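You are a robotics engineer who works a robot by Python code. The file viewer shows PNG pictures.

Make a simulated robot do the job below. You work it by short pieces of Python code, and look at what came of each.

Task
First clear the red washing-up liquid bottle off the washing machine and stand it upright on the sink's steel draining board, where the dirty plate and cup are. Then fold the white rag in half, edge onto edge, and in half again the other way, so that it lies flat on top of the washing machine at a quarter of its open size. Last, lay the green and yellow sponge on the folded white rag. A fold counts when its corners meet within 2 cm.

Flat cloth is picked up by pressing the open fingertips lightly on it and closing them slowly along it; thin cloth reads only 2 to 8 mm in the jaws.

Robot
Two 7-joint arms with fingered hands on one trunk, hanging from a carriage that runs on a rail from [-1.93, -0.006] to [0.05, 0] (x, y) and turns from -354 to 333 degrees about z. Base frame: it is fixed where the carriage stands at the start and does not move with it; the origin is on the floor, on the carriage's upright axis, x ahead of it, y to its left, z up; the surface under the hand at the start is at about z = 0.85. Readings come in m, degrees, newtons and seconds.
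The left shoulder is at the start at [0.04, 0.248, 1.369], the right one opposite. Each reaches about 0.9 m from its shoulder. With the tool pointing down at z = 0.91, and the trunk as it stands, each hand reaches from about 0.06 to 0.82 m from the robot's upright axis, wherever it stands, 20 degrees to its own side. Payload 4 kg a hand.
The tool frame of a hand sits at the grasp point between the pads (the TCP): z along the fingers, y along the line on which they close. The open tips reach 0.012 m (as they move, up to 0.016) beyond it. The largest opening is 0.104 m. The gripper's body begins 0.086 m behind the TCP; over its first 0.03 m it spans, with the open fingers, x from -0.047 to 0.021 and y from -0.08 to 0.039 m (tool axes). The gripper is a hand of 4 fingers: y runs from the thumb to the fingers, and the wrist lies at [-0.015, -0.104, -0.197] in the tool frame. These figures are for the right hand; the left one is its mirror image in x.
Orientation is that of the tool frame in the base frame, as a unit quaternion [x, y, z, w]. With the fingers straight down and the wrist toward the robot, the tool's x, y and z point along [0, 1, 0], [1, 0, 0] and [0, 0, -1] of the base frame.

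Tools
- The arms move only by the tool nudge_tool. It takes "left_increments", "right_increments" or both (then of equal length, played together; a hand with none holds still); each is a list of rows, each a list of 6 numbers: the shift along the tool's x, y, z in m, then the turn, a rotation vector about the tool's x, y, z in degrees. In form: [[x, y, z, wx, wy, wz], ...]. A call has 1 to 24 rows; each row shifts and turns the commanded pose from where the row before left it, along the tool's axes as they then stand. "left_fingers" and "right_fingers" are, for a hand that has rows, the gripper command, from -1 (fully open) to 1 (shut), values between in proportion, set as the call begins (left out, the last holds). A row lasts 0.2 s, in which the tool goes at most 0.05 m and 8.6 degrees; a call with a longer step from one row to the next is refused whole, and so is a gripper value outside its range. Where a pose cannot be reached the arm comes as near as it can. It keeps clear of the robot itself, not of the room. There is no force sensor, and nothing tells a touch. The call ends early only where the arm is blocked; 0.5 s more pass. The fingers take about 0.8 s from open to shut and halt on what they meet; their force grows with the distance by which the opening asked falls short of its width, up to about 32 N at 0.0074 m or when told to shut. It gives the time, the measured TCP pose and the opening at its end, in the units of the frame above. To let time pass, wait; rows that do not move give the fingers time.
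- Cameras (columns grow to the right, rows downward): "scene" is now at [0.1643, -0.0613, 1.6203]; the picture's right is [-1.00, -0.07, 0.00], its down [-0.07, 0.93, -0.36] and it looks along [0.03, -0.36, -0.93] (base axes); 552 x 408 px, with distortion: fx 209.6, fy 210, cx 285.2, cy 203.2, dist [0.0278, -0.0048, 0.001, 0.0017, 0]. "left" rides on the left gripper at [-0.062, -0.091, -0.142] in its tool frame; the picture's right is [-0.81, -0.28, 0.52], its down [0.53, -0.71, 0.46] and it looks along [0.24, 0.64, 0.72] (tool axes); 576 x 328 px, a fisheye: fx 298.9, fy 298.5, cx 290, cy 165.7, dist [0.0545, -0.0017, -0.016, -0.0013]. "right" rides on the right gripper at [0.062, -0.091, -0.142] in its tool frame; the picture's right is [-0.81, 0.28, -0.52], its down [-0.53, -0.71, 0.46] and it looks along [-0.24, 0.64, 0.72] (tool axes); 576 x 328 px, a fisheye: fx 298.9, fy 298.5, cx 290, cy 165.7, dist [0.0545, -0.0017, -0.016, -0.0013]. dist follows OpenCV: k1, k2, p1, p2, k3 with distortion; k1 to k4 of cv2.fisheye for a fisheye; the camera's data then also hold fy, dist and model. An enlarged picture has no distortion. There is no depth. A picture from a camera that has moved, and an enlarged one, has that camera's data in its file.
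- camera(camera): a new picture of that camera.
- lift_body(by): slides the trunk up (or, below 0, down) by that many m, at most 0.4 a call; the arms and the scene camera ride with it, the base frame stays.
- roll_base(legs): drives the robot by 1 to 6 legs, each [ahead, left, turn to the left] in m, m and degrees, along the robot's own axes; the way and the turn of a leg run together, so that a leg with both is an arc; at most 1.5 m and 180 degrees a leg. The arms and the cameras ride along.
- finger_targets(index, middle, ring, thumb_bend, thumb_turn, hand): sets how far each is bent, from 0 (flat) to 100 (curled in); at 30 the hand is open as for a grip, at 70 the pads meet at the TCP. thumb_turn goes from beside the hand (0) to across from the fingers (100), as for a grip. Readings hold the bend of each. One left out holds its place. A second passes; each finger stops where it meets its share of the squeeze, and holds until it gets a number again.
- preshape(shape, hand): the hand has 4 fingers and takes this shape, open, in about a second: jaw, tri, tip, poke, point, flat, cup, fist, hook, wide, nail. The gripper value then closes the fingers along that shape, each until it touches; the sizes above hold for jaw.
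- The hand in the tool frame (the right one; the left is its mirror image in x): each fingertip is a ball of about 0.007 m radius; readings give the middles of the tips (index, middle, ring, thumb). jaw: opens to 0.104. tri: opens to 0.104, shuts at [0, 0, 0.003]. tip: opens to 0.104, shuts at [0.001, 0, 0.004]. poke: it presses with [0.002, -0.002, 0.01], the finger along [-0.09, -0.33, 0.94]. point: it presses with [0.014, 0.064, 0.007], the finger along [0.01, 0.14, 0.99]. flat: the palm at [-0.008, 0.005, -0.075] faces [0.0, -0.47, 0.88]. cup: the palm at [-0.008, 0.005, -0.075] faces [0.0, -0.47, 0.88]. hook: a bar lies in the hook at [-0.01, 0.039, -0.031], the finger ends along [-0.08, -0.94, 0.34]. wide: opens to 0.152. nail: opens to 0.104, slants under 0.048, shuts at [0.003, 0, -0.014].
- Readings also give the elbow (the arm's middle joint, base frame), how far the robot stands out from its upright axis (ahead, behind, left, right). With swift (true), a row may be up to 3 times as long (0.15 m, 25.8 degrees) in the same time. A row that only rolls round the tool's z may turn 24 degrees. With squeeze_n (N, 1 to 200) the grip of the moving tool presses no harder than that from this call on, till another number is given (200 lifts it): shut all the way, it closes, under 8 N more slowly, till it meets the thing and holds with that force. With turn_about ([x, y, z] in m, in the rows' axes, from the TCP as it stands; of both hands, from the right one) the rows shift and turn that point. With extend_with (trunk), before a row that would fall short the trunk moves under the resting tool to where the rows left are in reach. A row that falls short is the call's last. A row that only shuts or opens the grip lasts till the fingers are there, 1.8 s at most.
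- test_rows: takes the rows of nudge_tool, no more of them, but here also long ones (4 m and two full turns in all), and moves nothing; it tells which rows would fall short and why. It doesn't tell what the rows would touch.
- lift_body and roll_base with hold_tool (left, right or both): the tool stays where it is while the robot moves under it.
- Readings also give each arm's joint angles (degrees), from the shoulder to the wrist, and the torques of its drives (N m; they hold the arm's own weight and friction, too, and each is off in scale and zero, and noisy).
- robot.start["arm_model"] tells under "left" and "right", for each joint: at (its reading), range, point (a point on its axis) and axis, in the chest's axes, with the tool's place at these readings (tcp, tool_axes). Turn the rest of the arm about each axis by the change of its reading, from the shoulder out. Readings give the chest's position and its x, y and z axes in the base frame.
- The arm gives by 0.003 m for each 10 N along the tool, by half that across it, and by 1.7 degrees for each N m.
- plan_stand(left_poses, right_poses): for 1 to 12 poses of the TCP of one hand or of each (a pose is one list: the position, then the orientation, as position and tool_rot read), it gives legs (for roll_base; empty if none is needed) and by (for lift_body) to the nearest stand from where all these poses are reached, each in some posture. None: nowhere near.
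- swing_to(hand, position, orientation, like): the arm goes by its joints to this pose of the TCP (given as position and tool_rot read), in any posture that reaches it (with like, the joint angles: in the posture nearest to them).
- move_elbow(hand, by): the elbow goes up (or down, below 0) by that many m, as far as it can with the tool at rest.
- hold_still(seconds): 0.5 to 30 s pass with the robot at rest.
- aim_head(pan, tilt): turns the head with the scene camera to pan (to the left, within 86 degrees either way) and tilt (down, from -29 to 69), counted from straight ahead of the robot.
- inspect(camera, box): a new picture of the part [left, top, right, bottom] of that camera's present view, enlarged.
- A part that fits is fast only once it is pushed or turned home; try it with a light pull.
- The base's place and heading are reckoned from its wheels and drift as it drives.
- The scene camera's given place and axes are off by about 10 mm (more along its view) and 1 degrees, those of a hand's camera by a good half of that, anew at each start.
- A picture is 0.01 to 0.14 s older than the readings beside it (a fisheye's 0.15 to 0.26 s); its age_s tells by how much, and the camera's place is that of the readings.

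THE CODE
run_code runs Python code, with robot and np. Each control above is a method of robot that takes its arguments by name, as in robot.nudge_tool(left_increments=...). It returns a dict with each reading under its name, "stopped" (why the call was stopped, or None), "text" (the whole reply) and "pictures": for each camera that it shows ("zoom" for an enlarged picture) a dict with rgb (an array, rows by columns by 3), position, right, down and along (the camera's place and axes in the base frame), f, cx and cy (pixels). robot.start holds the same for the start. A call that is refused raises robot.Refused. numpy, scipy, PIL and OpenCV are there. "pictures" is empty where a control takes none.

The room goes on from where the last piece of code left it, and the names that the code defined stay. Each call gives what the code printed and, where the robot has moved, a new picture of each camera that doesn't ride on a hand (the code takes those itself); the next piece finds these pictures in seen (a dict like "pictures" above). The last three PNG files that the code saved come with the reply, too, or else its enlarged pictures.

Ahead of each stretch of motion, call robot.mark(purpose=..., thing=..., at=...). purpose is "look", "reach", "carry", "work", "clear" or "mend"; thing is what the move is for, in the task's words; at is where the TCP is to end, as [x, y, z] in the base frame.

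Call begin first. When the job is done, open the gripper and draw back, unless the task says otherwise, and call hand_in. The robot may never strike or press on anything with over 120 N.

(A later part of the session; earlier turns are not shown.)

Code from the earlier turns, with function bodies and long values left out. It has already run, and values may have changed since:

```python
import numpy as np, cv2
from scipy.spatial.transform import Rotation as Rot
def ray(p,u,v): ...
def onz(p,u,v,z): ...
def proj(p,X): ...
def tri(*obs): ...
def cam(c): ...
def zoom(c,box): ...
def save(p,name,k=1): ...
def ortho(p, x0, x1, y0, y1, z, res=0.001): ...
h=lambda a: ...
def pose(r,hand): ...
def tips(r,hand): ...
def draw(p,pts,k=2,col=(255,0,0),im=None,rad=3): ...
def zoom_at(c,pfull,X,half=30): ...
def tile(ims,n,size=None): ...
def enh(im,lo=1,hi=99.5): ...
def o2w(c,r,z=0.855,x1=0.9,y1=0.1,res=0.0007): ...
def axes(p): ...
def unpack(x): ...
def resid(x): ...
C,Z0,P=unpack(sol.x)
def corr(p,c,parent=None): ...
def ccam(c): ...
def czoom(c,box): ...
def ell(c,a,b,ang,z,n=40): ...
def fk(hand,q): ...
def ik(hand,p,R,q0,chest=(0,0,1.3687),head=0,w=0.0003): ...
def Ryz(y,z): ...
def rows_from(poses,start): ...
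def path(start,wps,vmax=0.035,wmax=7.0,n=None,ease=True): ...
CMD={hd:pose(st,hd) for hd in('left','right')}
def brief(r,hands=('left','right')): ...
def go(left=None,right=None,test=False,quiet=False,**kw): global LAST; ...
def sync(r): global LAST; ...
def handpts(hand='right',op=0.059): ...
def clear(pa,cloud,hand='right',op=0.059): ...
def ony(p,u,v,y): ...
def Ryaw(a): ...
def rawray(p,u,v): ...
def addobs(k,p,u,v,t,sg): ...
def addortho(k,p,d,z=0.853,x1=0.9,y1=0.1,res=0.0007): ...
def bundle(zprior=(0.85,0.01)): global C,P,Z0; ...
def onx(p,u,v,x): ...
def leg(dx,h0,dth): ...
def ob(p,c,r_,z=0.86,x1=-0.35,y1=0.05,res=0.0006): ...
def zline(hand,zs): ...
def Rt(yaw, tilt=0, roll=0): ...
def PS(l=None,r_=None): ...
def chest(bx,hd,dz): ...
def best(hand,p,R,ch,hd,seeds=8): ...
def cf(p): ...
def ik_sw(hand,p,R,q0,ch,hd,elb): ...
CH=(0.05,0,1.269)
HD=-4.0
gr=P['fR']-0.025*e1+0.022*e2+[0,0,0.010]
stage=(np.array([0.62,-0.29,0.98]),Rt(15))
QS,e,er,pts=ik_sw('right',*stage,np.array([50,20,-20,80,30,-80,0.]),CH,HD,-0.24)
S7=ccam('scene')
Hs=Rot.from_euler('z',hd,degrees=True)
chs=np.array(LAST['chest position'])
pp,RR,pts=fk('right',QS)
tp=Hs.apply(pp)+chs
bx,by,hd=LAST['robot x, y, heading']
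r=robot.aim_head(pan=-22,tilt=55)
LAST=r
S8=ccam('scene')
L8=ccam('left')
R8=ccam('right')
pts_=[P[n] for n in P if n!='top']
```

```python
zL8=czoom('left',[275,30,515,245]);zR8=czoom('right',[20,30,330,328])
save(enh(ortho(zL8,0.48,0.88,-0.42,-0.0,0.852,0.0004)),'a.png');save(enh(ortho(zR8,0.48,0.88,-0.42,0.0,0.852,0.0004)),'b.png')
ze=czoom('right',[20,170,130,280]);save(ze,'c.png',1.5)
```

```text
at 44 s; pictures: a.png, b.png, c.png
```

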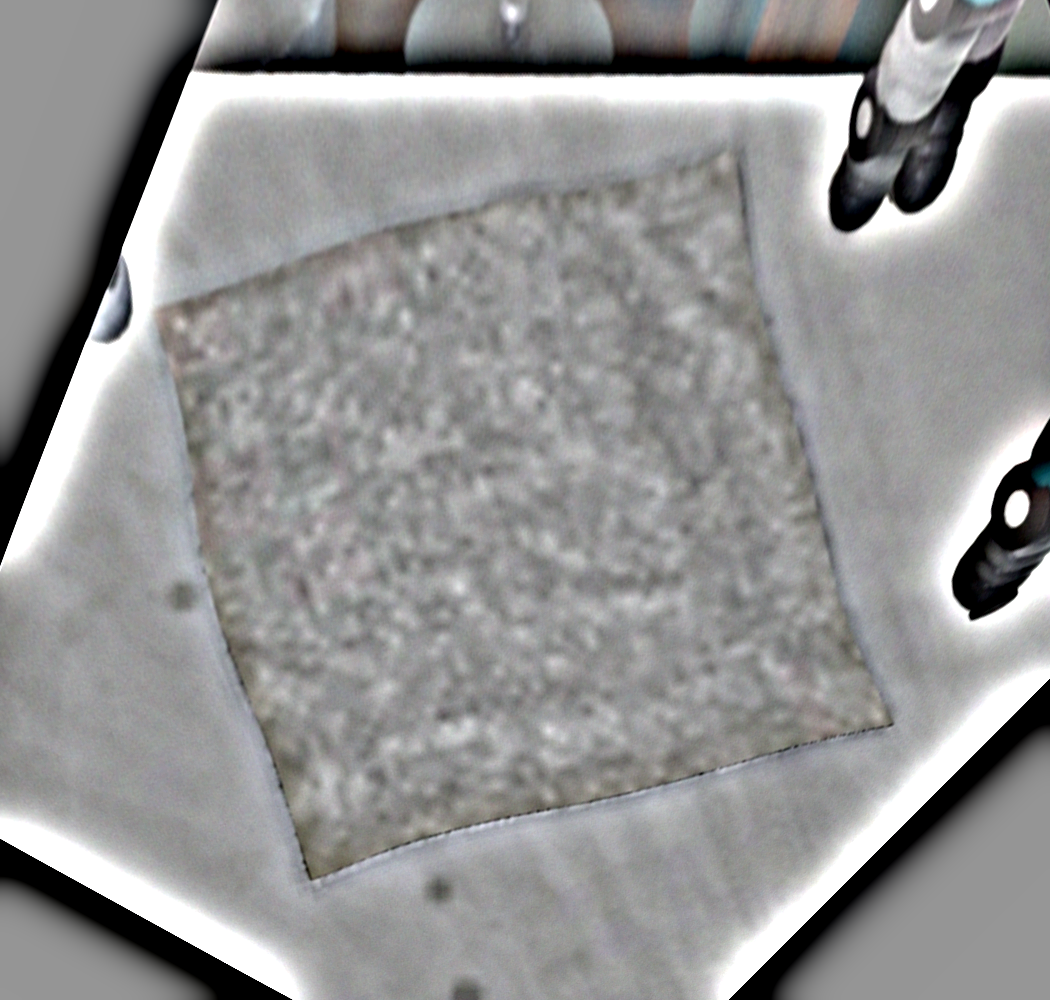

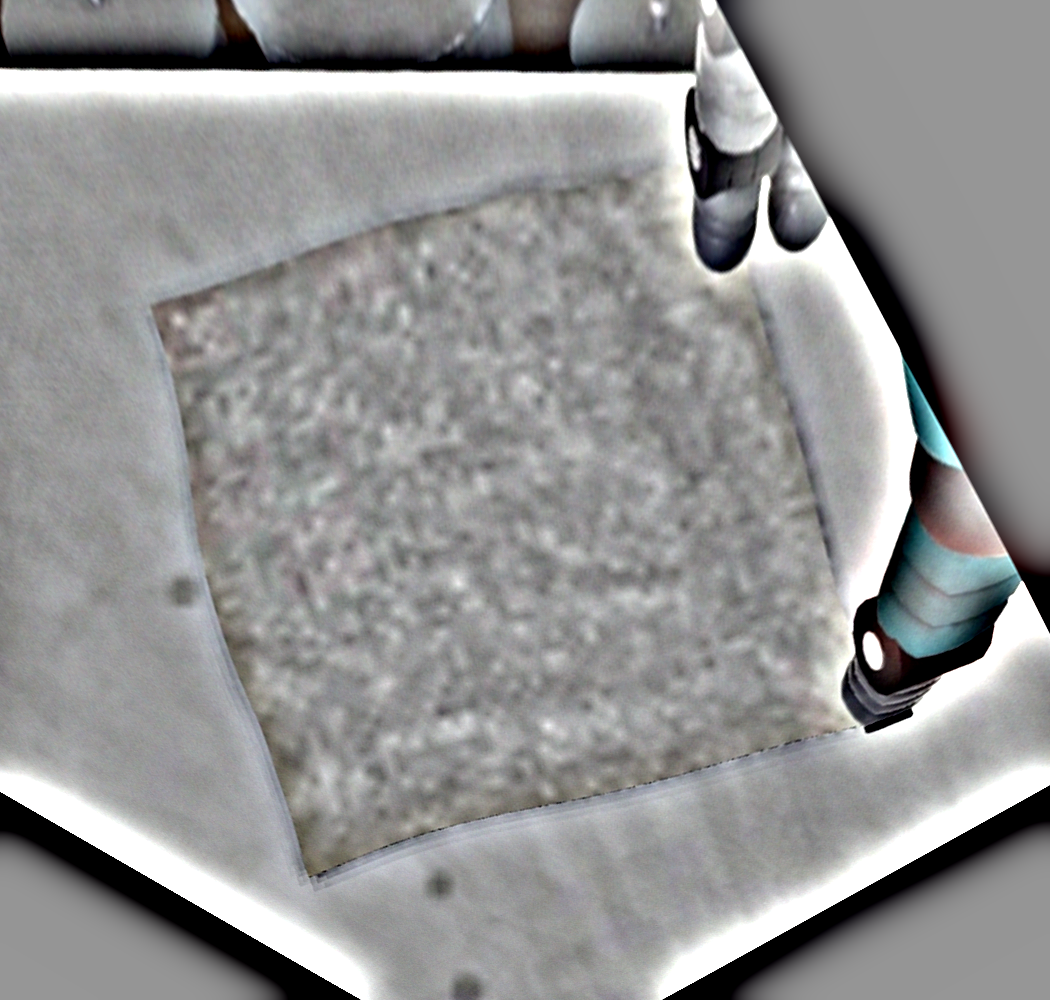

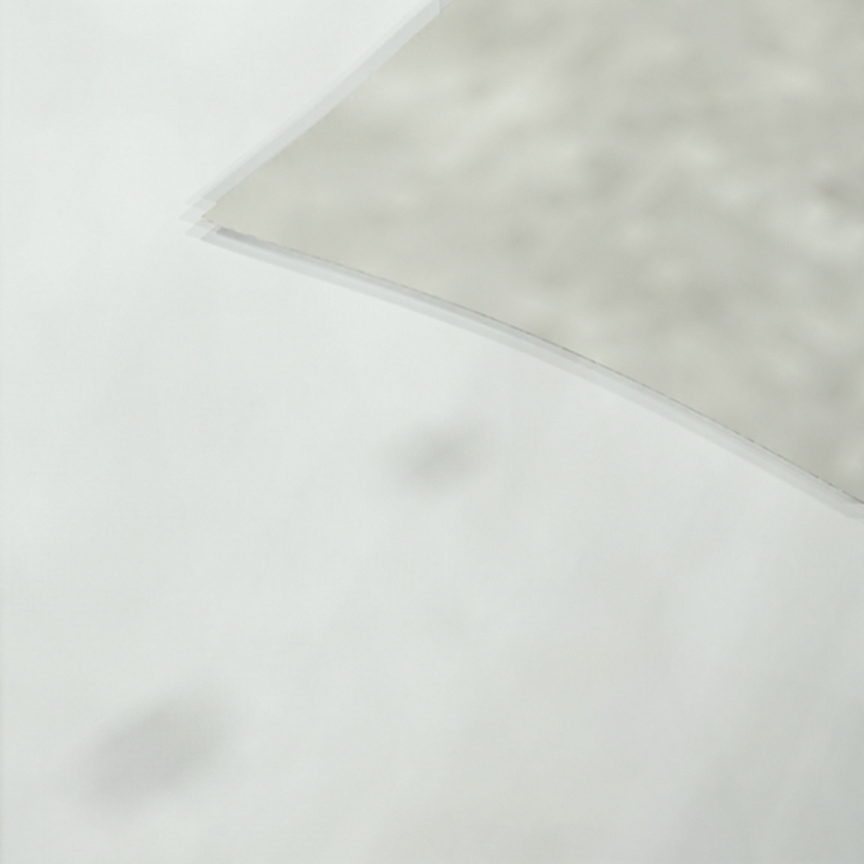

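```python
K={'fL':np.array([0.757,-0.0615,0]),'fR':np.array([0.8205,-0.295,0]),'nR':np.array([0.590,-0.357,0]),'nL':np.array([0.528,-0.125,0])}
e1=K['fL']+K['fR']-K['nL']-K['nR'];e1/=np.linalg.norm(e1);e2=np.array([-e1[1],e1[0],0]);print(np.degrees(np.arctan2(e1[1],e1[0])))
Z=lambda z:np.array([0,0,z])
RL,RR_=Rt(11),Rt(17)
gl=K['fL']-0.029*e1-0.022*e2;gr=K['fR']-0.029*e1+0.022*e2
sync(LAST)
pL=path(CMD['left'],[(gl-0.05*e1+Z(0.93),RL),(gl+Z(0.885),RL)],n=12);pR=path(CMD['right'],[(gr-0.05*e1+Z(0.92),RR_),(gr+Z(0.885),RR_)],n=12)
print(np.abs(np.array(rows_from(pL,CMD['left']))).max(0))
t=go(pL+[(gl+Z(0.86),RL)],pR+[(gr+Z(0.86),RR_)],test=True)
if 'fall short' not in t['text']:
    robot.mark(purpose='reach',thing='white rag',at=[float(v) for v in gr+Z(0.865)])
    r=robot.preshape(shape='tri',hand='left')
    r=go(pL,pR,left_fingers=0.38,right_fingers=0.38,squeeze_n=20);print(r['left_fingertips'],r['right_fingertips'],r['left_joint torques'],r['right_joint torques'])
    L9=ccam('left');R9=ccam('right')
    save(np.vstack([draw(L9,np.vstack([tips(r,'left'),K['fL']+Z(.853),K['fR']+Z(.853)]),rad=2),draw(R9,np.vstack([tips(r,'right'),K['fL']+Z(.853),K['fR']+Z(.853)]),rad=2)]),'a.png')
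```

```text
15.276218234239165
[0.0034 0.026  0.0192 0.0093 0.0112 1.9589]
every row is in reach
left fingertips at the last pose, as now bent (base frame): [[0.793, -0.087, 0.857], [0.791, -0.07, 0.856], [0.789, -0.053, 0.86], [0.677, -0.103, 0.858]]
right fingertips at the last pose, as now bent (base frame): [[0.832, -0.259, 0.855], [0.837, -0.274, 0.855], [0.786, -0.307, 0.915], [0.736, -0.297, 0.856]]
t 47.4 stopped None base [0.0483, 0.0003, -4.4] chest [0.0431, -0.0001, 1.2684]
left [ 0.7344 -0.0913  0.885 ] err [-0.0004 -0.0009  0.    ] 0.29 w 0.0311 q [66.4, -6.6, -77.5, 40.6, 28.2, -66.9, 71.8] elbow [0.3908, 0.1566, 1.1463]
right [ 0.7843 -0.2802  0.8848] err [-0.0024  0.0012 -0.0002] 0.31 w 0.0305 q [54.4, 11.4, -24.5, 40.3, 37.2, -55.0, -18.3] elbow [0.3378, -0.3238, 1.104]
[[-0.0087, 0.0235, 0.0042], [0.0087, 0.0236, 0.0042], [0.025, -0.0064, -0.056], [-0.0001, -0.0238, 0.0036]] [[0.0082, 0.0233, 0.004], [-0.0105, 0.0233, 0.0042], [-0.0253, -0.0068, -0.0555], [-0.0007, -0.0233, 0.0025]] [19.47, -3.23, 4.14, 2.91, -0.7, 0.13, 0.07] [20.0, 1.95, 2.79, 6.74, 0.13, 0.57, -0.12]
at 47 s; pictures: scene, a.png
```

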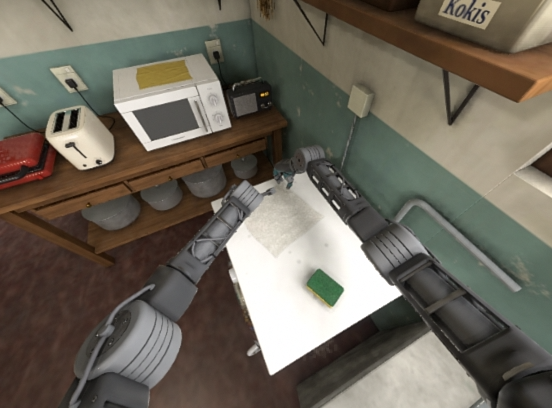

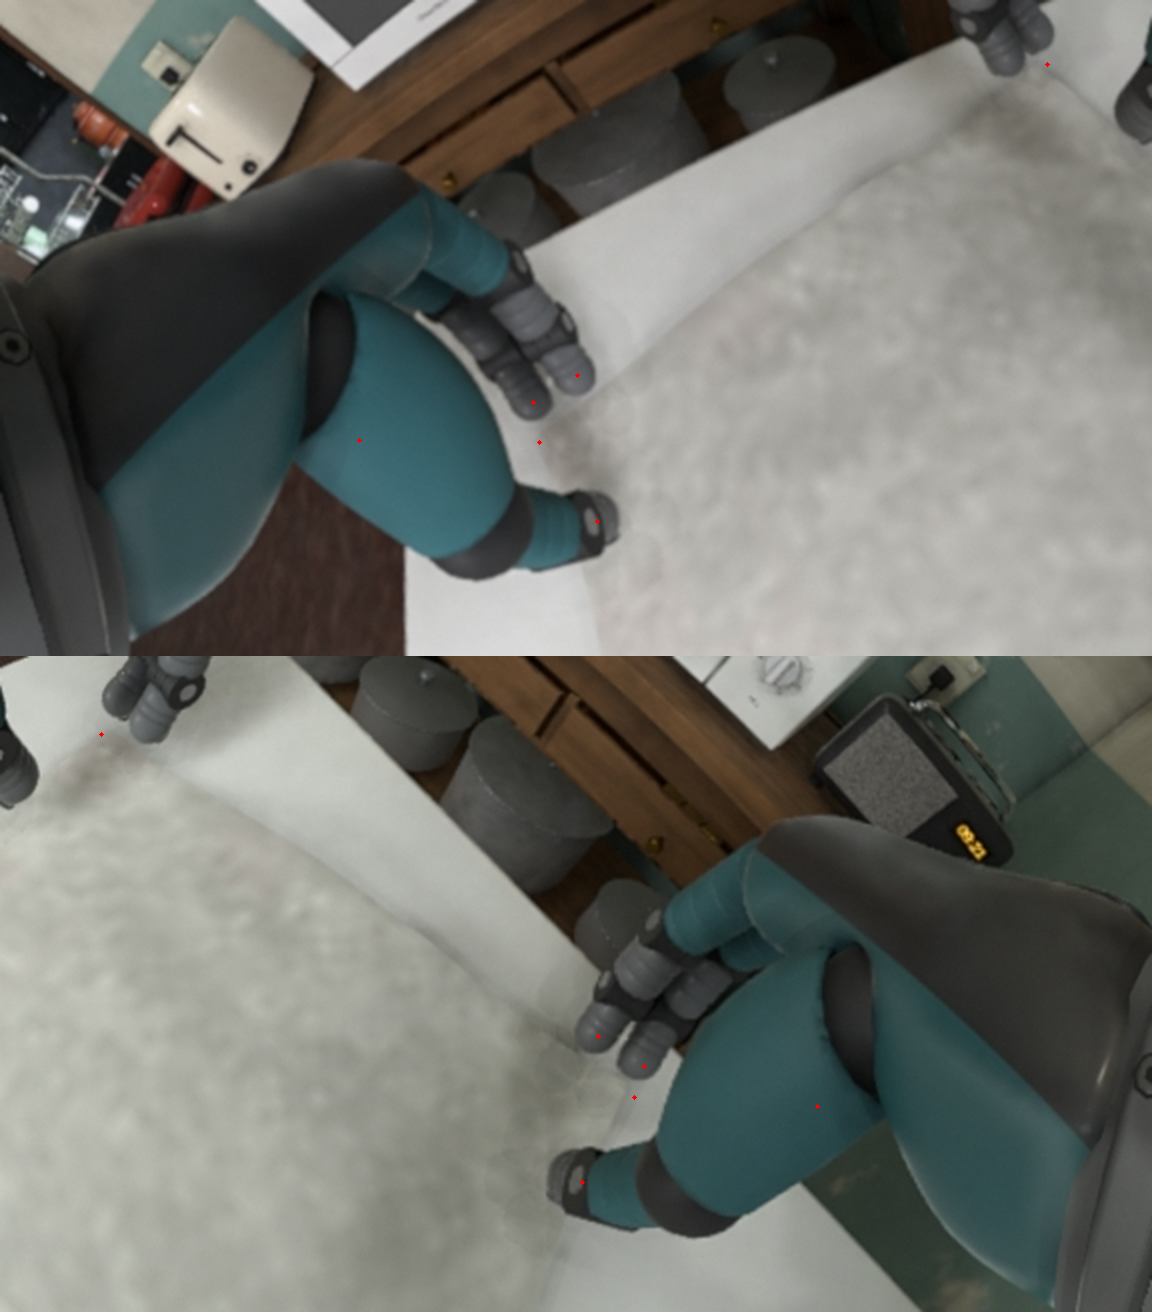

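```python
def czoom_at(c,X,half=30):
    par=ccam(c);u,v=proj(par,X)[0];H,W=par['rgb'].shape[:2]
    b=[int(max(0,u-half)),int(max(0,v-half)),int(min(W,u+half)),int(min(H,v+half))]
    return czoom(c,b)
def stretch(im,lo=None):
    g=im.astype(np.float32);a,b=np.percentile(g,(15,99.5)) if lo is None else lo
    return np.clip((g-a)/(b-a)*255,0,255).astype(np.uint8)
ZZ=[czoom_at(c,K[n]+Z(.853),36) for n in('fL','fR') for c in('left','right')]
ims=[]
for z_,n in zip(ZZ,['fL','fL','fR','fR']):
    z2=dict(z_);z2['rgb']=stretch(z_['rgb']);ims.append(draw(z2,K[n]+Z(.853),1,rad=2))
save(tile(ims,2),'a.png')
```

```text
at 47 s; pictures: a.png
```

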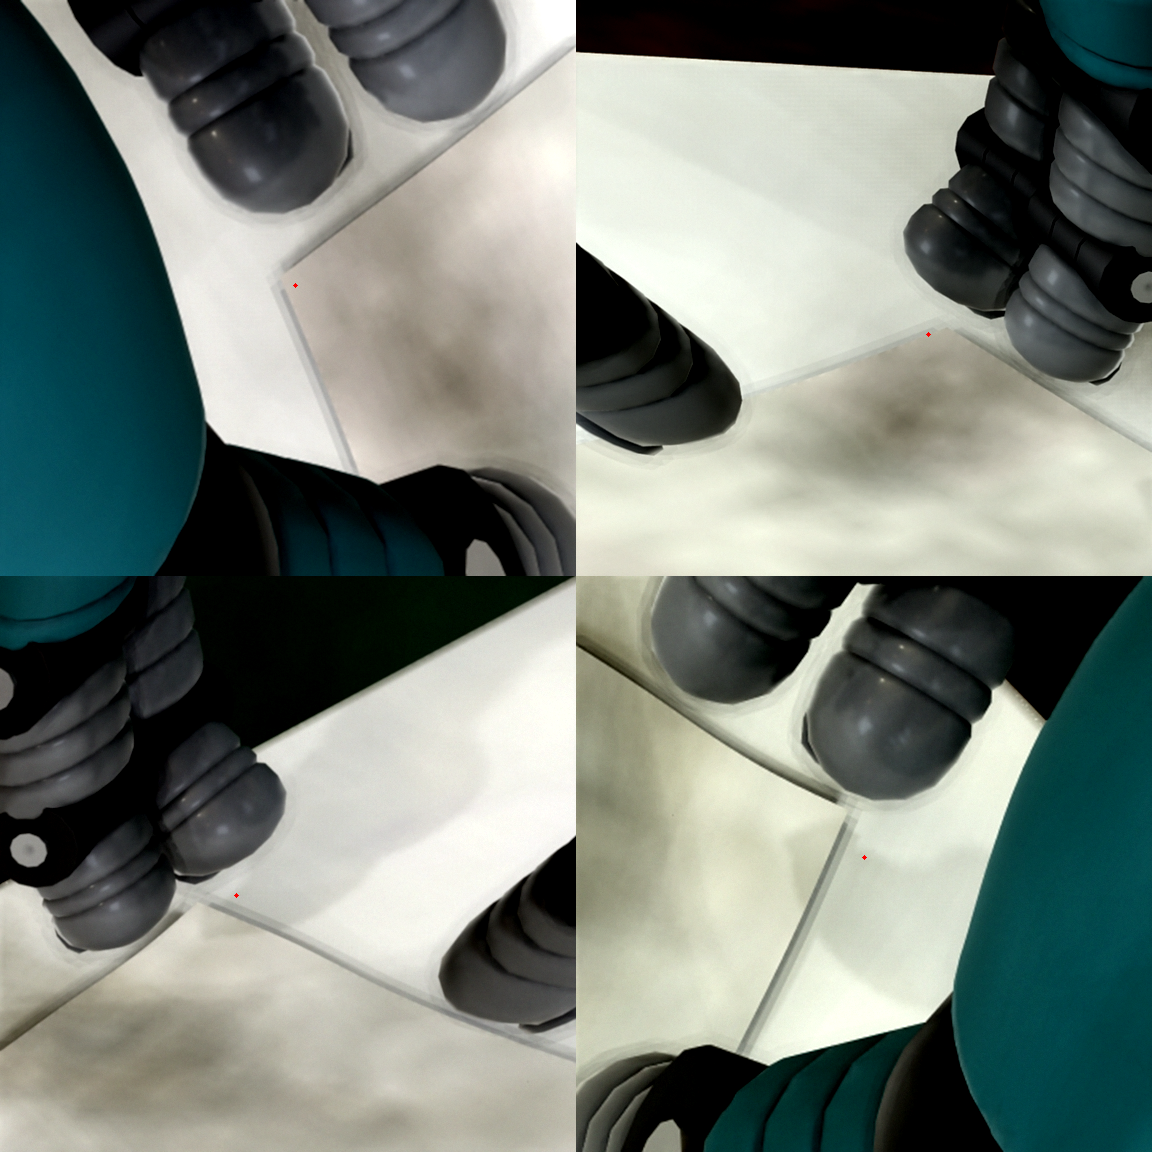

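```python
ofL=[(ZZ[0],283,273),(ZZ[1],946-576,329)];ofR=[(ZZ[2],197,902-576),(ZZ[3],843-576,806-576)]
print(tri(*ofL),[onz(*o,0.853) for o in ofL]);print(tri(*ofR),[onz(*o,0.853) for o in ofR])
print(tips(LAST,'left'),tips(LAST,'right'))
```

```text
(array([ 0.761 , -0.0579,  0.8499]), [0.0004, 0.0004]) [array([ 0.7588, -0.0601,  0.853 ]), array([ 0.76  , -0.0609,  0.853 ])]
(array([ 0.822 , -0.2898,  0.8543]), [0.0001, 0.0001]) [array([ 0.8232, -0.2907,  0.853 ]), array([ 0.8233, -0.2902,  0.853 ])]
[[ 0.7591 -0.0954  0.8807]
 [ 0.7559 -0.0783  0.8807]
 [ 0.7236 -0.068   0.9411]
 [ 0.711  -0.0959  0.8815]] [[ 0.8042 -0.2656  0.8809]
 [ 0.8097 -0.2835  0.8807]
 [ 0.7849 -0.3065  0.9402]
 [ 0.7622 -0.2876  0.8822]]
at 47 s; pictures: none, as the robot has not moved
```

```python
K['fL']=np.array([0.7594,-0.0605,0]);K['fR']=np.array([0.8232,-0.2905,0])
gl=K['fL']-0.029*e1-0.022*e2;gr=K['fR']-0.028*e1+0.022*e2
zs_=[0.877,0.869,0.864,0.862]
r=go([(gl+Z(z),RL) for z in zs_],[(gr+Z(z),RR_) for z in zs_]);print(r['left_fingertips'],r['right_fingertips'],r['left_joint torques'],r['right_joint torques'])
def look4(name='a.png',half=48):
    ims=[]
    for hd in('left','right'):
        X=np.array(LAST[hd+'_position'])
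        for c in('left','right'):
            try: ims.append(stretch(czoom_at(c,X-[0,0,0.005],half if c==hd else half*0.8)['rgb'],(20,235)))
            except Exception as ex: ims.append(np.zeros((576,576,3),np.uint8))
    save(tile(ims,2,(576,576)),name)
look4()
```

```text
t 48.4 stopped None base [0.0483, 0.0003, -4.4] chest [0.0432, -0.0002, 1.2688]
left [ 0.7378 -0.0918  0.8631] err [ 0.0006 -0.0024  0.0011] 0.17 w 0.0311 q [66.3, -9.0, -80.9, 34.7, 30.3, -62.4, 72.3] elbow [0.3871, 0.1411, 1.1456]
right [ 0.7892 -0.2767  0.8634] err [-0.0012 -0.      0.0014] 0.31 w 0.0305 q [56.4, 9.1, -24.3, 32.3, 37.9, -50.3, -21.6] elbow [0.3432, -0.3098, 1.1142]
[[-0.0087, 0.0235, 0.0042], [0.0087, 0.0236, 0.0042], [0.025, -0.0064, -0.056], [-0.0001, -0.0238, 0.0036]] [[0.0082, 0.0233, 0.004], [-0.0105, 0.0233, 0.0042], [-0.0253, -0.0068, -0.0555], [-0.0007, -0.0233, 0.0025]] [19.07, -4.22, 3.23, 2.05, -0.6, 0.27, 0.04] [19.23, 1.37, 2.73, 5.95, 0.1, 0.41, -0.13]
at 48 s; pictures: scene, a.png
```

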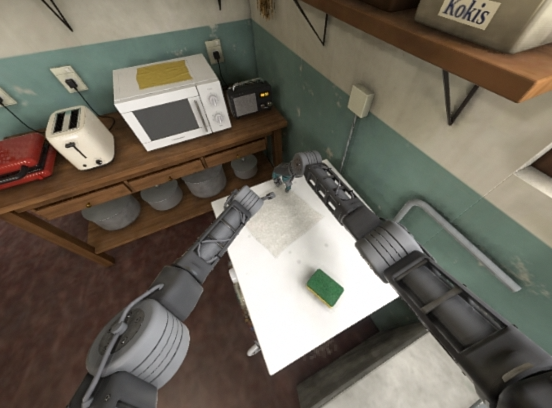

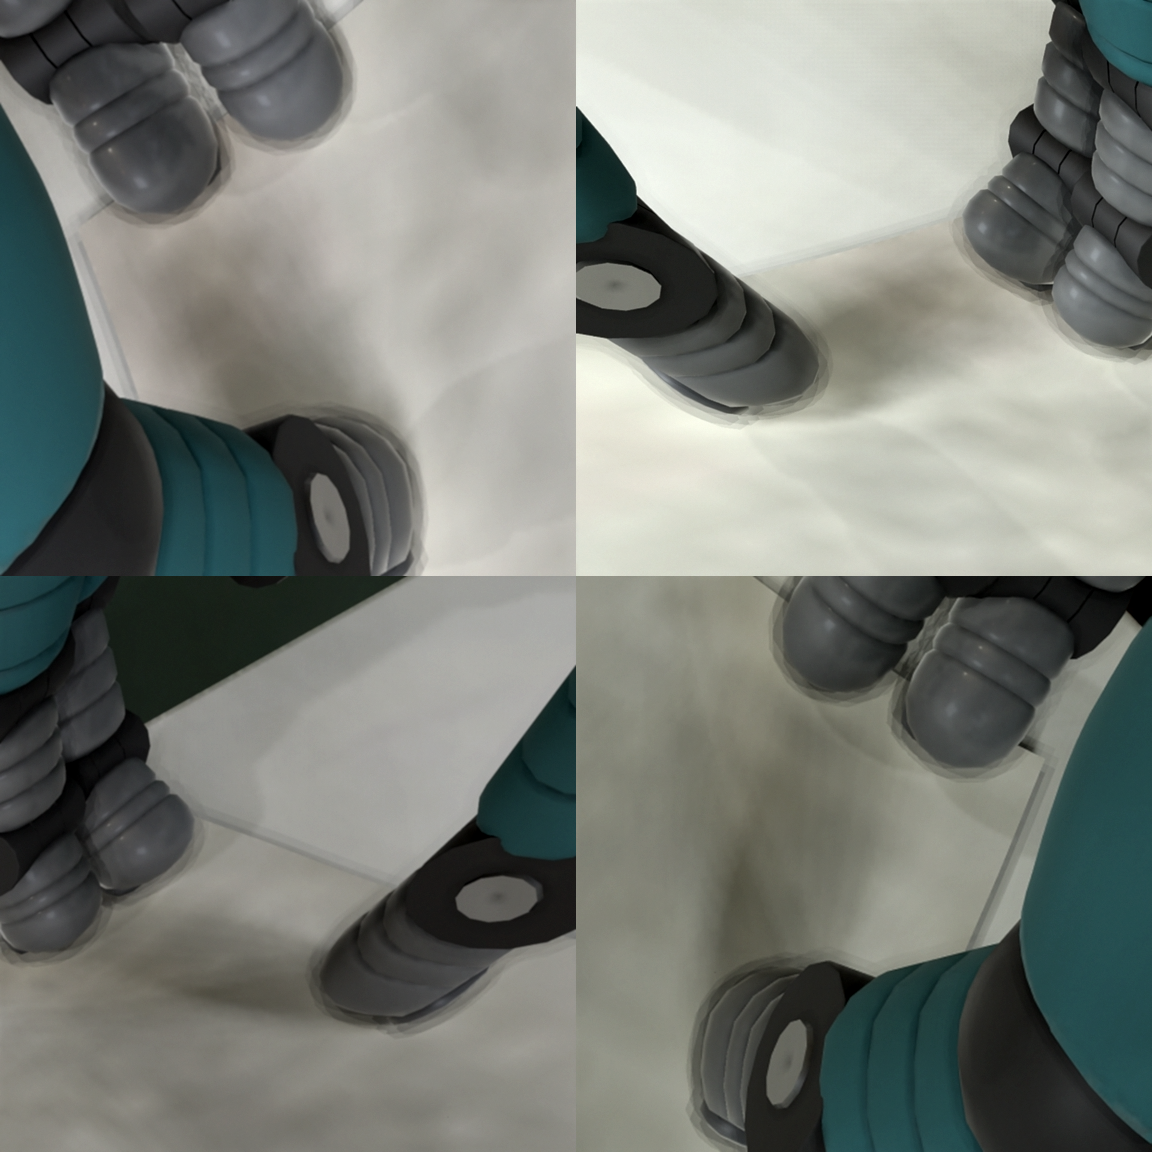

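```python
robot.mark(purpose='work',thing='white rag',at=[float(v) for v in gr-0.014*e1+Z(0.861)])
yL,yR=RL.apply([0,1,0]),RR_.apply([0,1,0])
def pinch_step(s,cmd,z,n=2):
    p0l,p0r=CMD['left'][0],CMD['right'][0];p1l,p1r=gl-s*yL+Z(z),gr-s*yR+Z(z)
    ts=np.linspace(0,1,n+1)[1:]
    r=go([(p0l+(p1l-p0l)*t,RL) for t in ts],[(p0r+(p1r-p0r)*t,RR_) for t in ts],left_fingers=cmd,right_fingers=cmd)
    print(r['left_fingertips'],r['right_fingertips'],r['left_joint torques'],r['right_joint torques']);return r
r=go([(gl+Z(0.8605),RL)],[(gr+Z(0.8605),RR_)]);print(r['left_joint torques'],r['right_joint torques'])
r=pinch_step(0.005,0.57,0.8605)
look4('a.png')
r=pinch_step(0.010,0.76,0.8605)
look4('b.png')
```

```text
t 49.0 stopped None base [0.0483, 0.0002, -4.4] chest [0.0435, -0.0002, 1.2688]
left [ 0.7386 -0.0926  0.862 ] err [ 0.0014 -0.0032  0.0015] 0.04 w 0.0322 q [66.2, -9.2, -80.9, 34.2, 30.2, -62.1, 72.3] elbow [0.3876, 0.1422, 1.1451]
right [ 0.7911 -0.2762  0.8627] err [0.0007 0.0005 0.0022] 0.31 w 0.0345 q [56.8, 8.8, -24.2, 31.4, 38.0, -50.0, -21.9] elbow [0.3489, -0.311, 1.116]
[17.87, -3.58, 2.86, 2.47, -0.26, 0.1, 0.04] [18.15, 0.4, 1.86, 4.69, -0.06, 0.37, -0.04]
t 49.9 stopped None base [0.0483, 0.0002, -4.4] chest [0.0431, -0.0001, 1.2687]
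left [ 0.7333 -0.0916  0.8622] err [ 0.001  -0.0013  0.0017] 0.17 w 0.0186 q [65.9, -8.1, -81.1, 37.0, 29.7, -63.4, 73.3] elbow [0.3858, 0.1471, 1.1408]
right [ 0.7849 -0.2772  0.861 ] err [-0.0007  0.0009  0.0005] 0.31 w 0.0194 q [54.6, 10.0, -24.3, 35.6, 37.6, -51.2, -20.5] elbow [0.335, -0.3171, 1.1043]
[[-0.0085, 0.0153, 0.004], [0.0088, 0.0157, 0.0029], [0.0248, -0.0074, -0.0563], [0.0002, -0.0151, 0.0023]] [[0.0082, 0.0116, 0.0022], [-0.0096, 0.0086, 0.0002], [-0.0245, -0.0064, -0.0588], [0.0014, -0.0029, -0.0025]] [18.97, -3.01, 3.7, 2.18, -0.45, 0.06, 0.03] [19.56, 1.22, 2.58, 5.91, 0.23, 0.48, -0.1]
t 51.9 stopped None base [0.0483, 0.0002, -4.4] chest [0.0434, -0.0003, 1.2686]
left [ 0.7291 -0.094   0.8601] err [ 0.0017 -0.0027 -0.0004] 0.12 w 0.0121 q [66.4, -6.9, -83.8, 39.5, 31.5, -64.1, 75.2] elbow [0.3913, 0.1539, 1.1445]
right [ 0.781  -0.2802  0.8623] err [ 0.0002 -0.0006  0.0018] 0.31 w 0.0138 q [53.1, 11.0, -24.3, 38.7, 37.3, -52.4, -19.4] elbow [0.3318, -0.3193, 1.0982]
[[-0.0079, 0.0086, 0.0017], [0.0108, 0.0069, 0.0005], [0.0245, -0.0071, -0.0583], [-0.0019, 0.001, -0.0021]] [[0.0077, 0.0122, 0.0035], [-0.0089, 0.0136, 0.004], [-0.0245, -0.0072, -0.0549], [-0.0005, -0.0128, 0.0035]] [20.29, -4.14, 4.34, 1.67, -0.5, 0.11, -0.03] [17.56, 1.04, 2.33, 4.8, 0.04, 0.16, -0.16]
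at 52 s; pictures: scene, a.png, b.png
```

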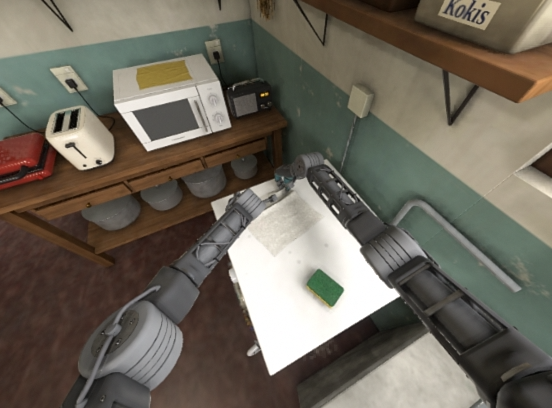

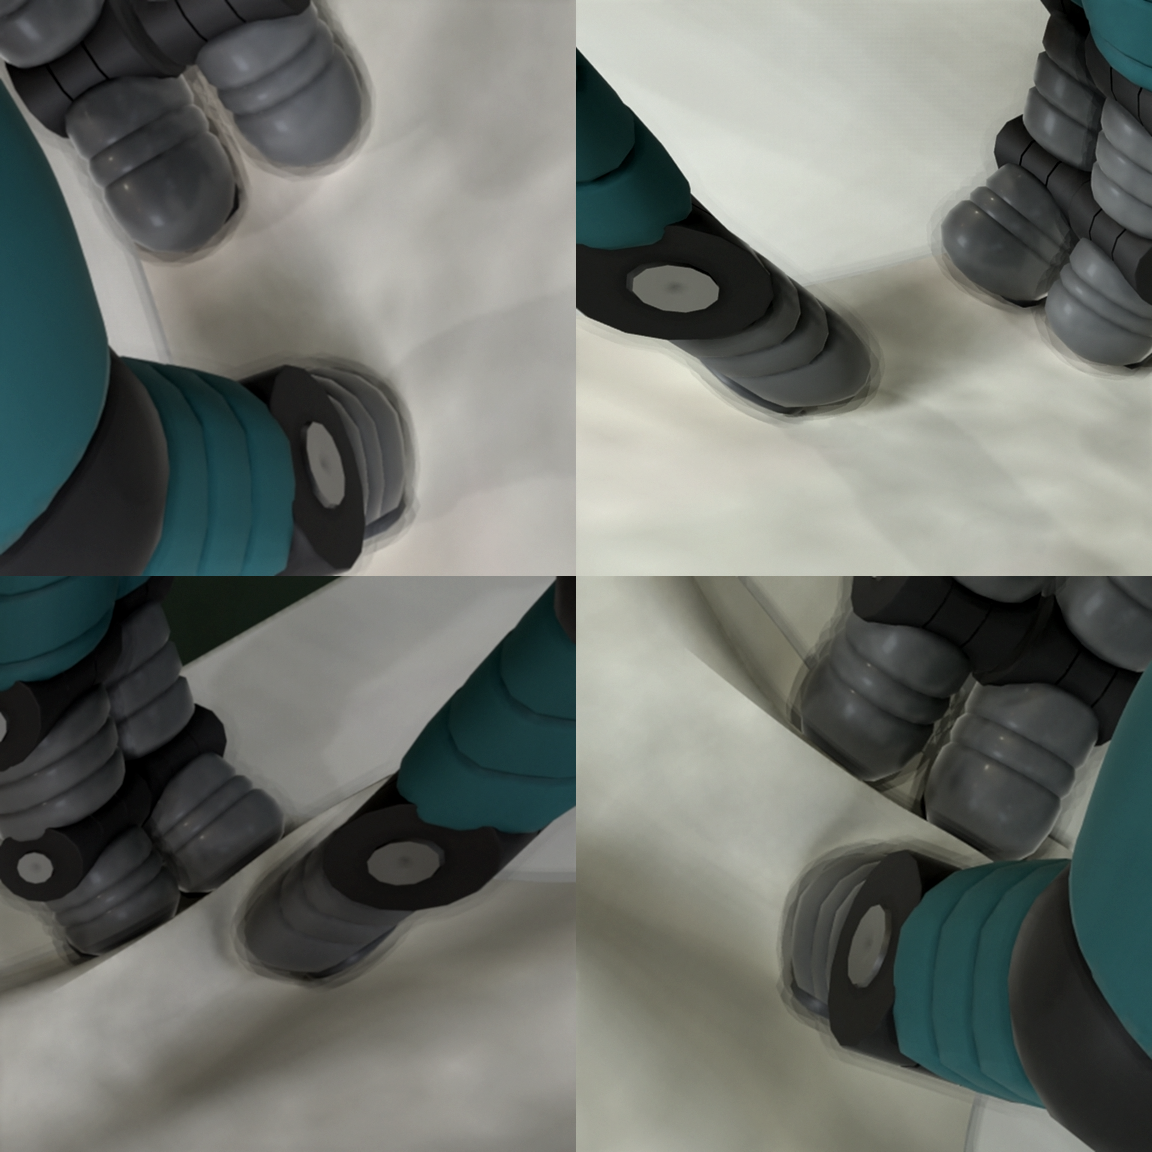

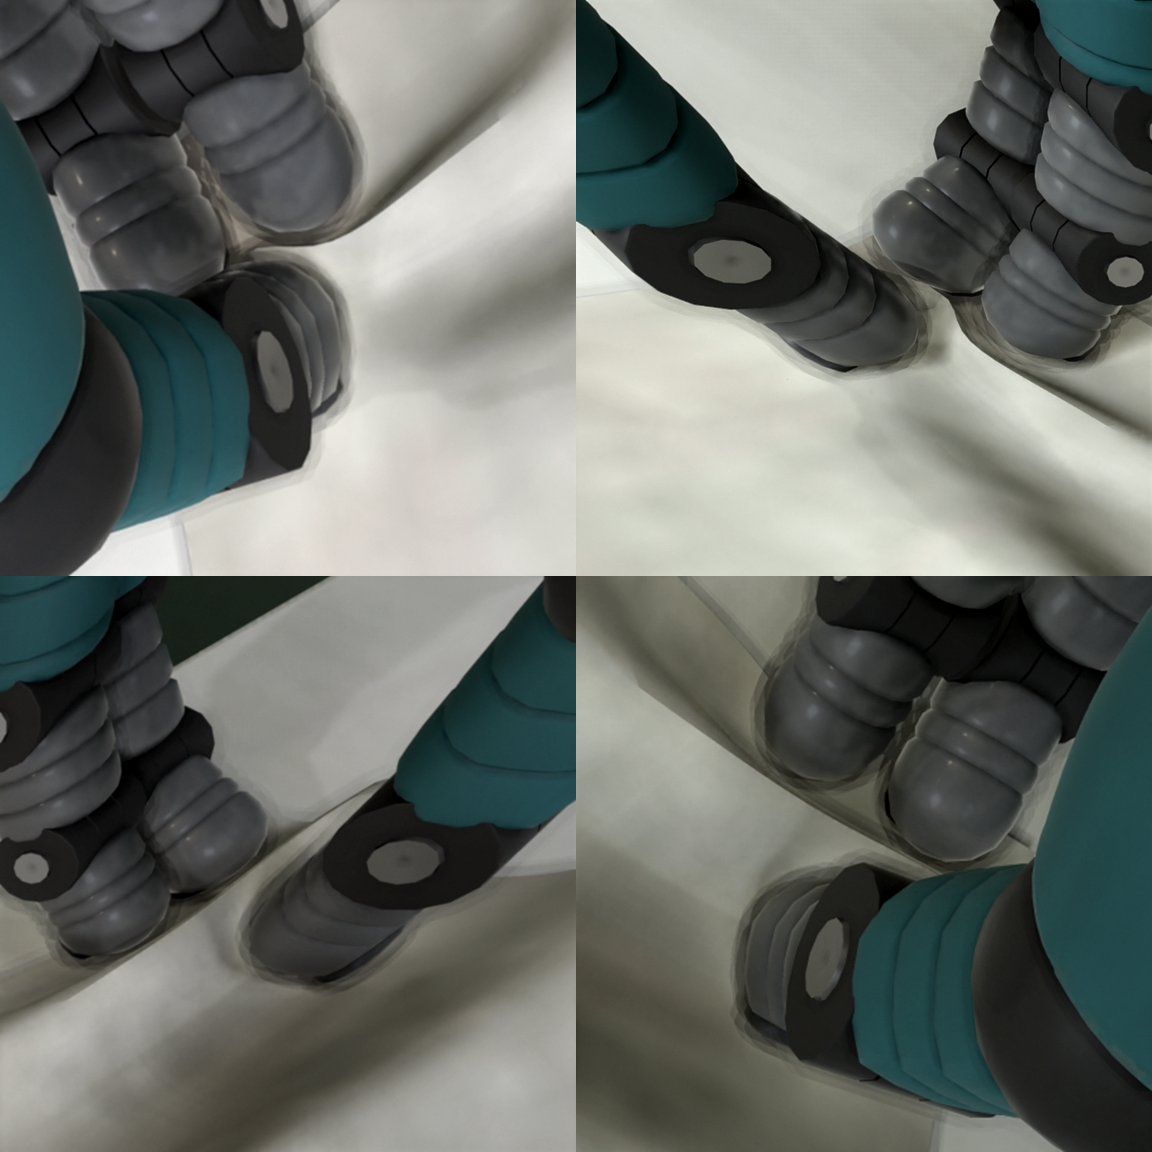

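```python
r=pinch_step(0.012,1.0,0.8605,n=3)
look4('a.png')
```

```text
t 53.0 stopped None base [0.0483, 0.0002, -4.4] chest [0.0437, -0.0003, 1.2687]
left [ 0.7256 -0.0941  0.8618] err [ 0.0002 -0.0024  0.0013] 0.17 w 0.0033 q [66.3, -6.7, -83.8, 40.1, 31.3, -64.4, 75.5] elbow [0.389, 0.1533, 1.1449]
right [ 0.7807 -0.2799  0.863 ] err [0.0018 0.0003 0.0025] 0.49 w 0.0003 q [52.7, 11.2, -24.3, 39.6, 37.2, -52.6, -19.1] elbow [0.3311, -0.3239, 1.098]
[[-0.0083, 0.0066, 0.0018], [0.009, 0.0005, -0.0003], [0.0253, -0.004, -0.0648], [-0.0017, 0.0025, -0.0019]] [[0.0094, 0.0028, 0.0034], [-0.0084, 0.0039, 0.0045], [-0.0254, -0.0072, -0.0559], [0.0001, -0.0079, 0.0043]] [19.04, -3.41, 3.99, 2.04, -0.49, -0.08, -0.08] [15.72, 2.04, 2.08, 4.03, -0.3, 0.0, -0.18]
at 53 s; pictures: scene, a.png
```

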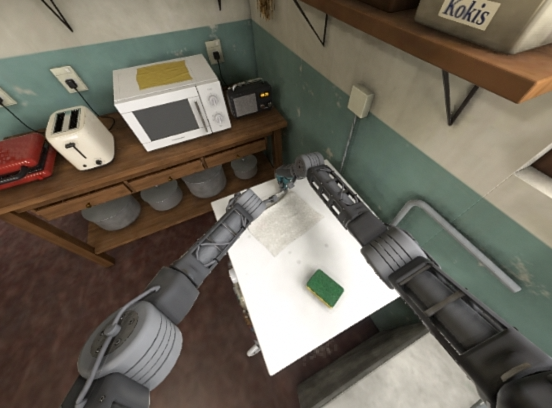

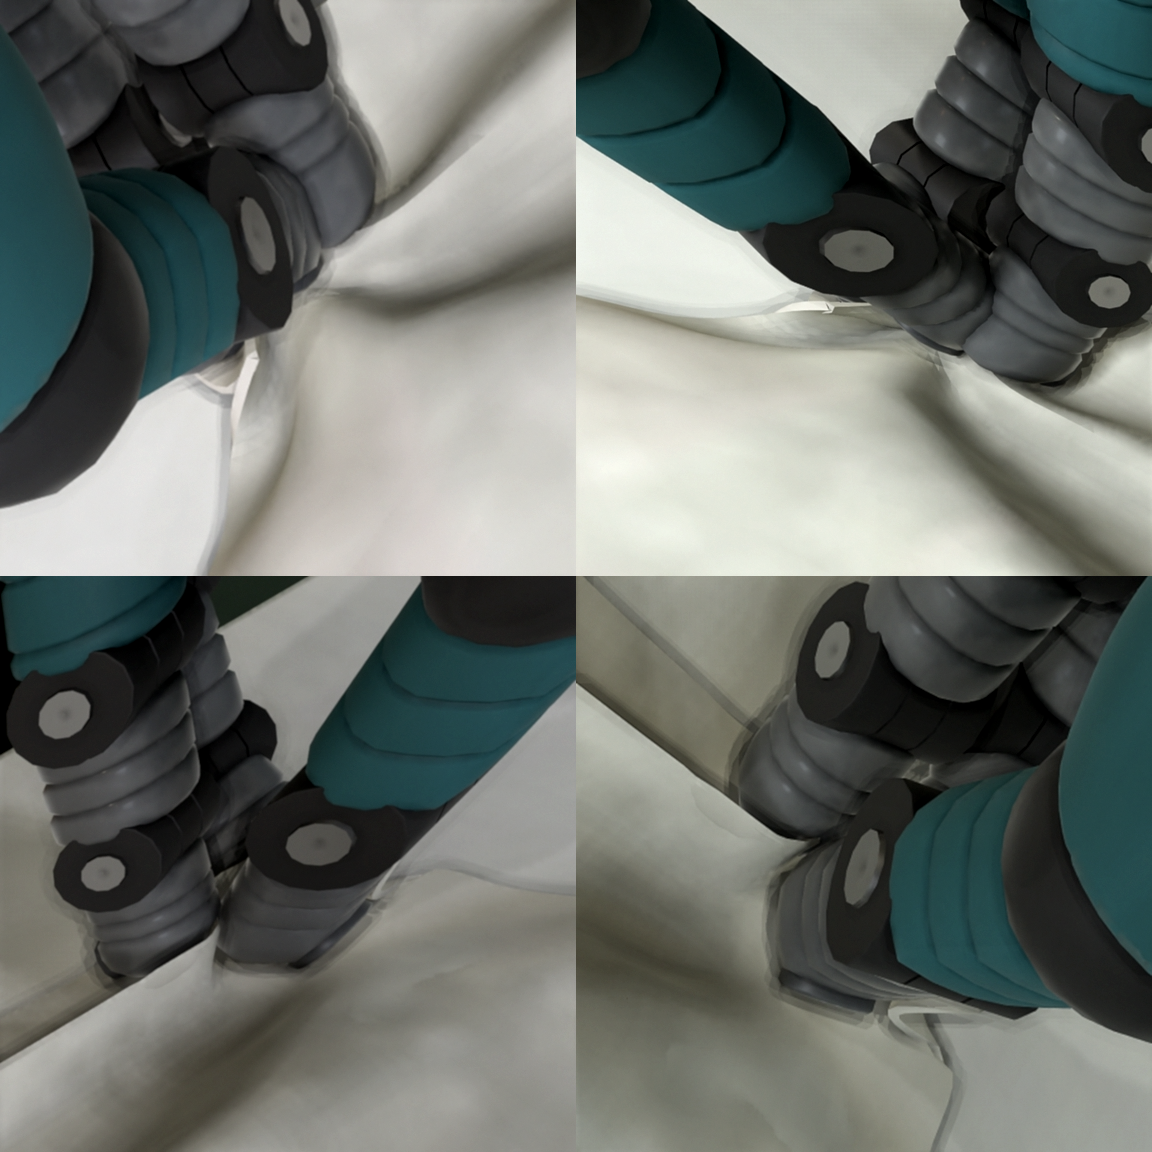

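```python
def topview(c,z=0.852,box=None,x0=0.46,x1=0.88,y0=-0.43,y1=0.01,res=0.0005):
    par=ccam(c);uv=proj(par,[[x,y,z] for x in(x0,x1) for y in(y0,y1)]);H,W=par['rgb'].shape[:2]
    b=box or [int(max(0,uv[:,0].min())),int(max(0,uv[:,1].min())),int(min(W,uv[:,0].max())),int(min(H,uv[:,1].max()))]
    p=czoom(c,b);return p,ortho(p,x0,x1,y0,y1,z,res)
def w2o(X,x1=0.88,y1=0.01,res=0.0005): return (int(round((y1-X[1])/res)),int(round((x1-X[0])/res)))
def o2(c,r,z=0.852): return o2w(c,r,z,0.88,0.01,0.0005)
def mark_(im,pts,col=(255,0,0)):
    im=np.ascontiguousarray(im)
    for X in pts: cv2.circle(im,w2o(X),3,col,-1)
    return im
p_,im=topview('scene');save(mark_(stretch(im,(120,255)),K.values()),'c.png')
A0={'left':CMD['left'][0].copy(),'right':CMD['right'][0].copy()};YAW={'left':11,'right':17}
def arcpose(hd,du,dz,tilt,dv=0): return (np.r_[(A0[hd]-du*e1+dv*e2)[:2],0.8625+dz],Rt(YAW[hd],tilt))
steps=[(0.001,0.006,0),(0.006,0.018,0),(0.015,0.032,1),(0.026,0.043,2)]
robot.mark(purpose='work',thing='white rag',at=[float(v) for v in K['nR']+0.04*e1+0.022*e2+Z(0.872)])
r=go([arcpose('left',*s) for s in steps],[arcpose('right',*s) for s in steps]);print(r['left_fingertips'],r['right_fingertips'])
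save(np.vstack([draw(ccam(c),tips(r,c)[:1],rad=1) for c in('left','right')]),'a.png');look4('b.png',70)
```

```text
t 54.5 stopped None base [0.0483, 0.0003, -4.4] chest [0.0429, -0.0002, 1.2687]
left [ 0.6998 -0.1008  0.9054] err [-0.0006 -0.0023 -0.0001] 0.31 w 0.0 q [67.7, -0.4, -83.1, 57.5, 29.1, -74.4, 80.7] elbow [0.4007, 0.1896, 1.1473]
right [ 0.7523 -0.2887  0.9048] err [-0.0015 -0.0017 -0.0007] 0.19 w 0.0003 q [45.2, 17.5, -22.9, 60.3, 36.5, -61.0, -12.8] elbow [0.2985, -0.3544, 1.0663]
[[-0.0074, 0.0043, 0.0019], [0.0106, -0.0049, -0.0019], [0.0247, -0.0039, -0.066], [-0.0001, 0.0072, -0.0031]] [[0.0116, 0.0009, 0.0045], [-0.0075, 0.0033, 0.0045], [-0.0246, -0.0042, -0.0655], [0.0006, -0.0065, 0.0049]]
at 55 s; pictures: scene, c.png, a.png, b.png
```

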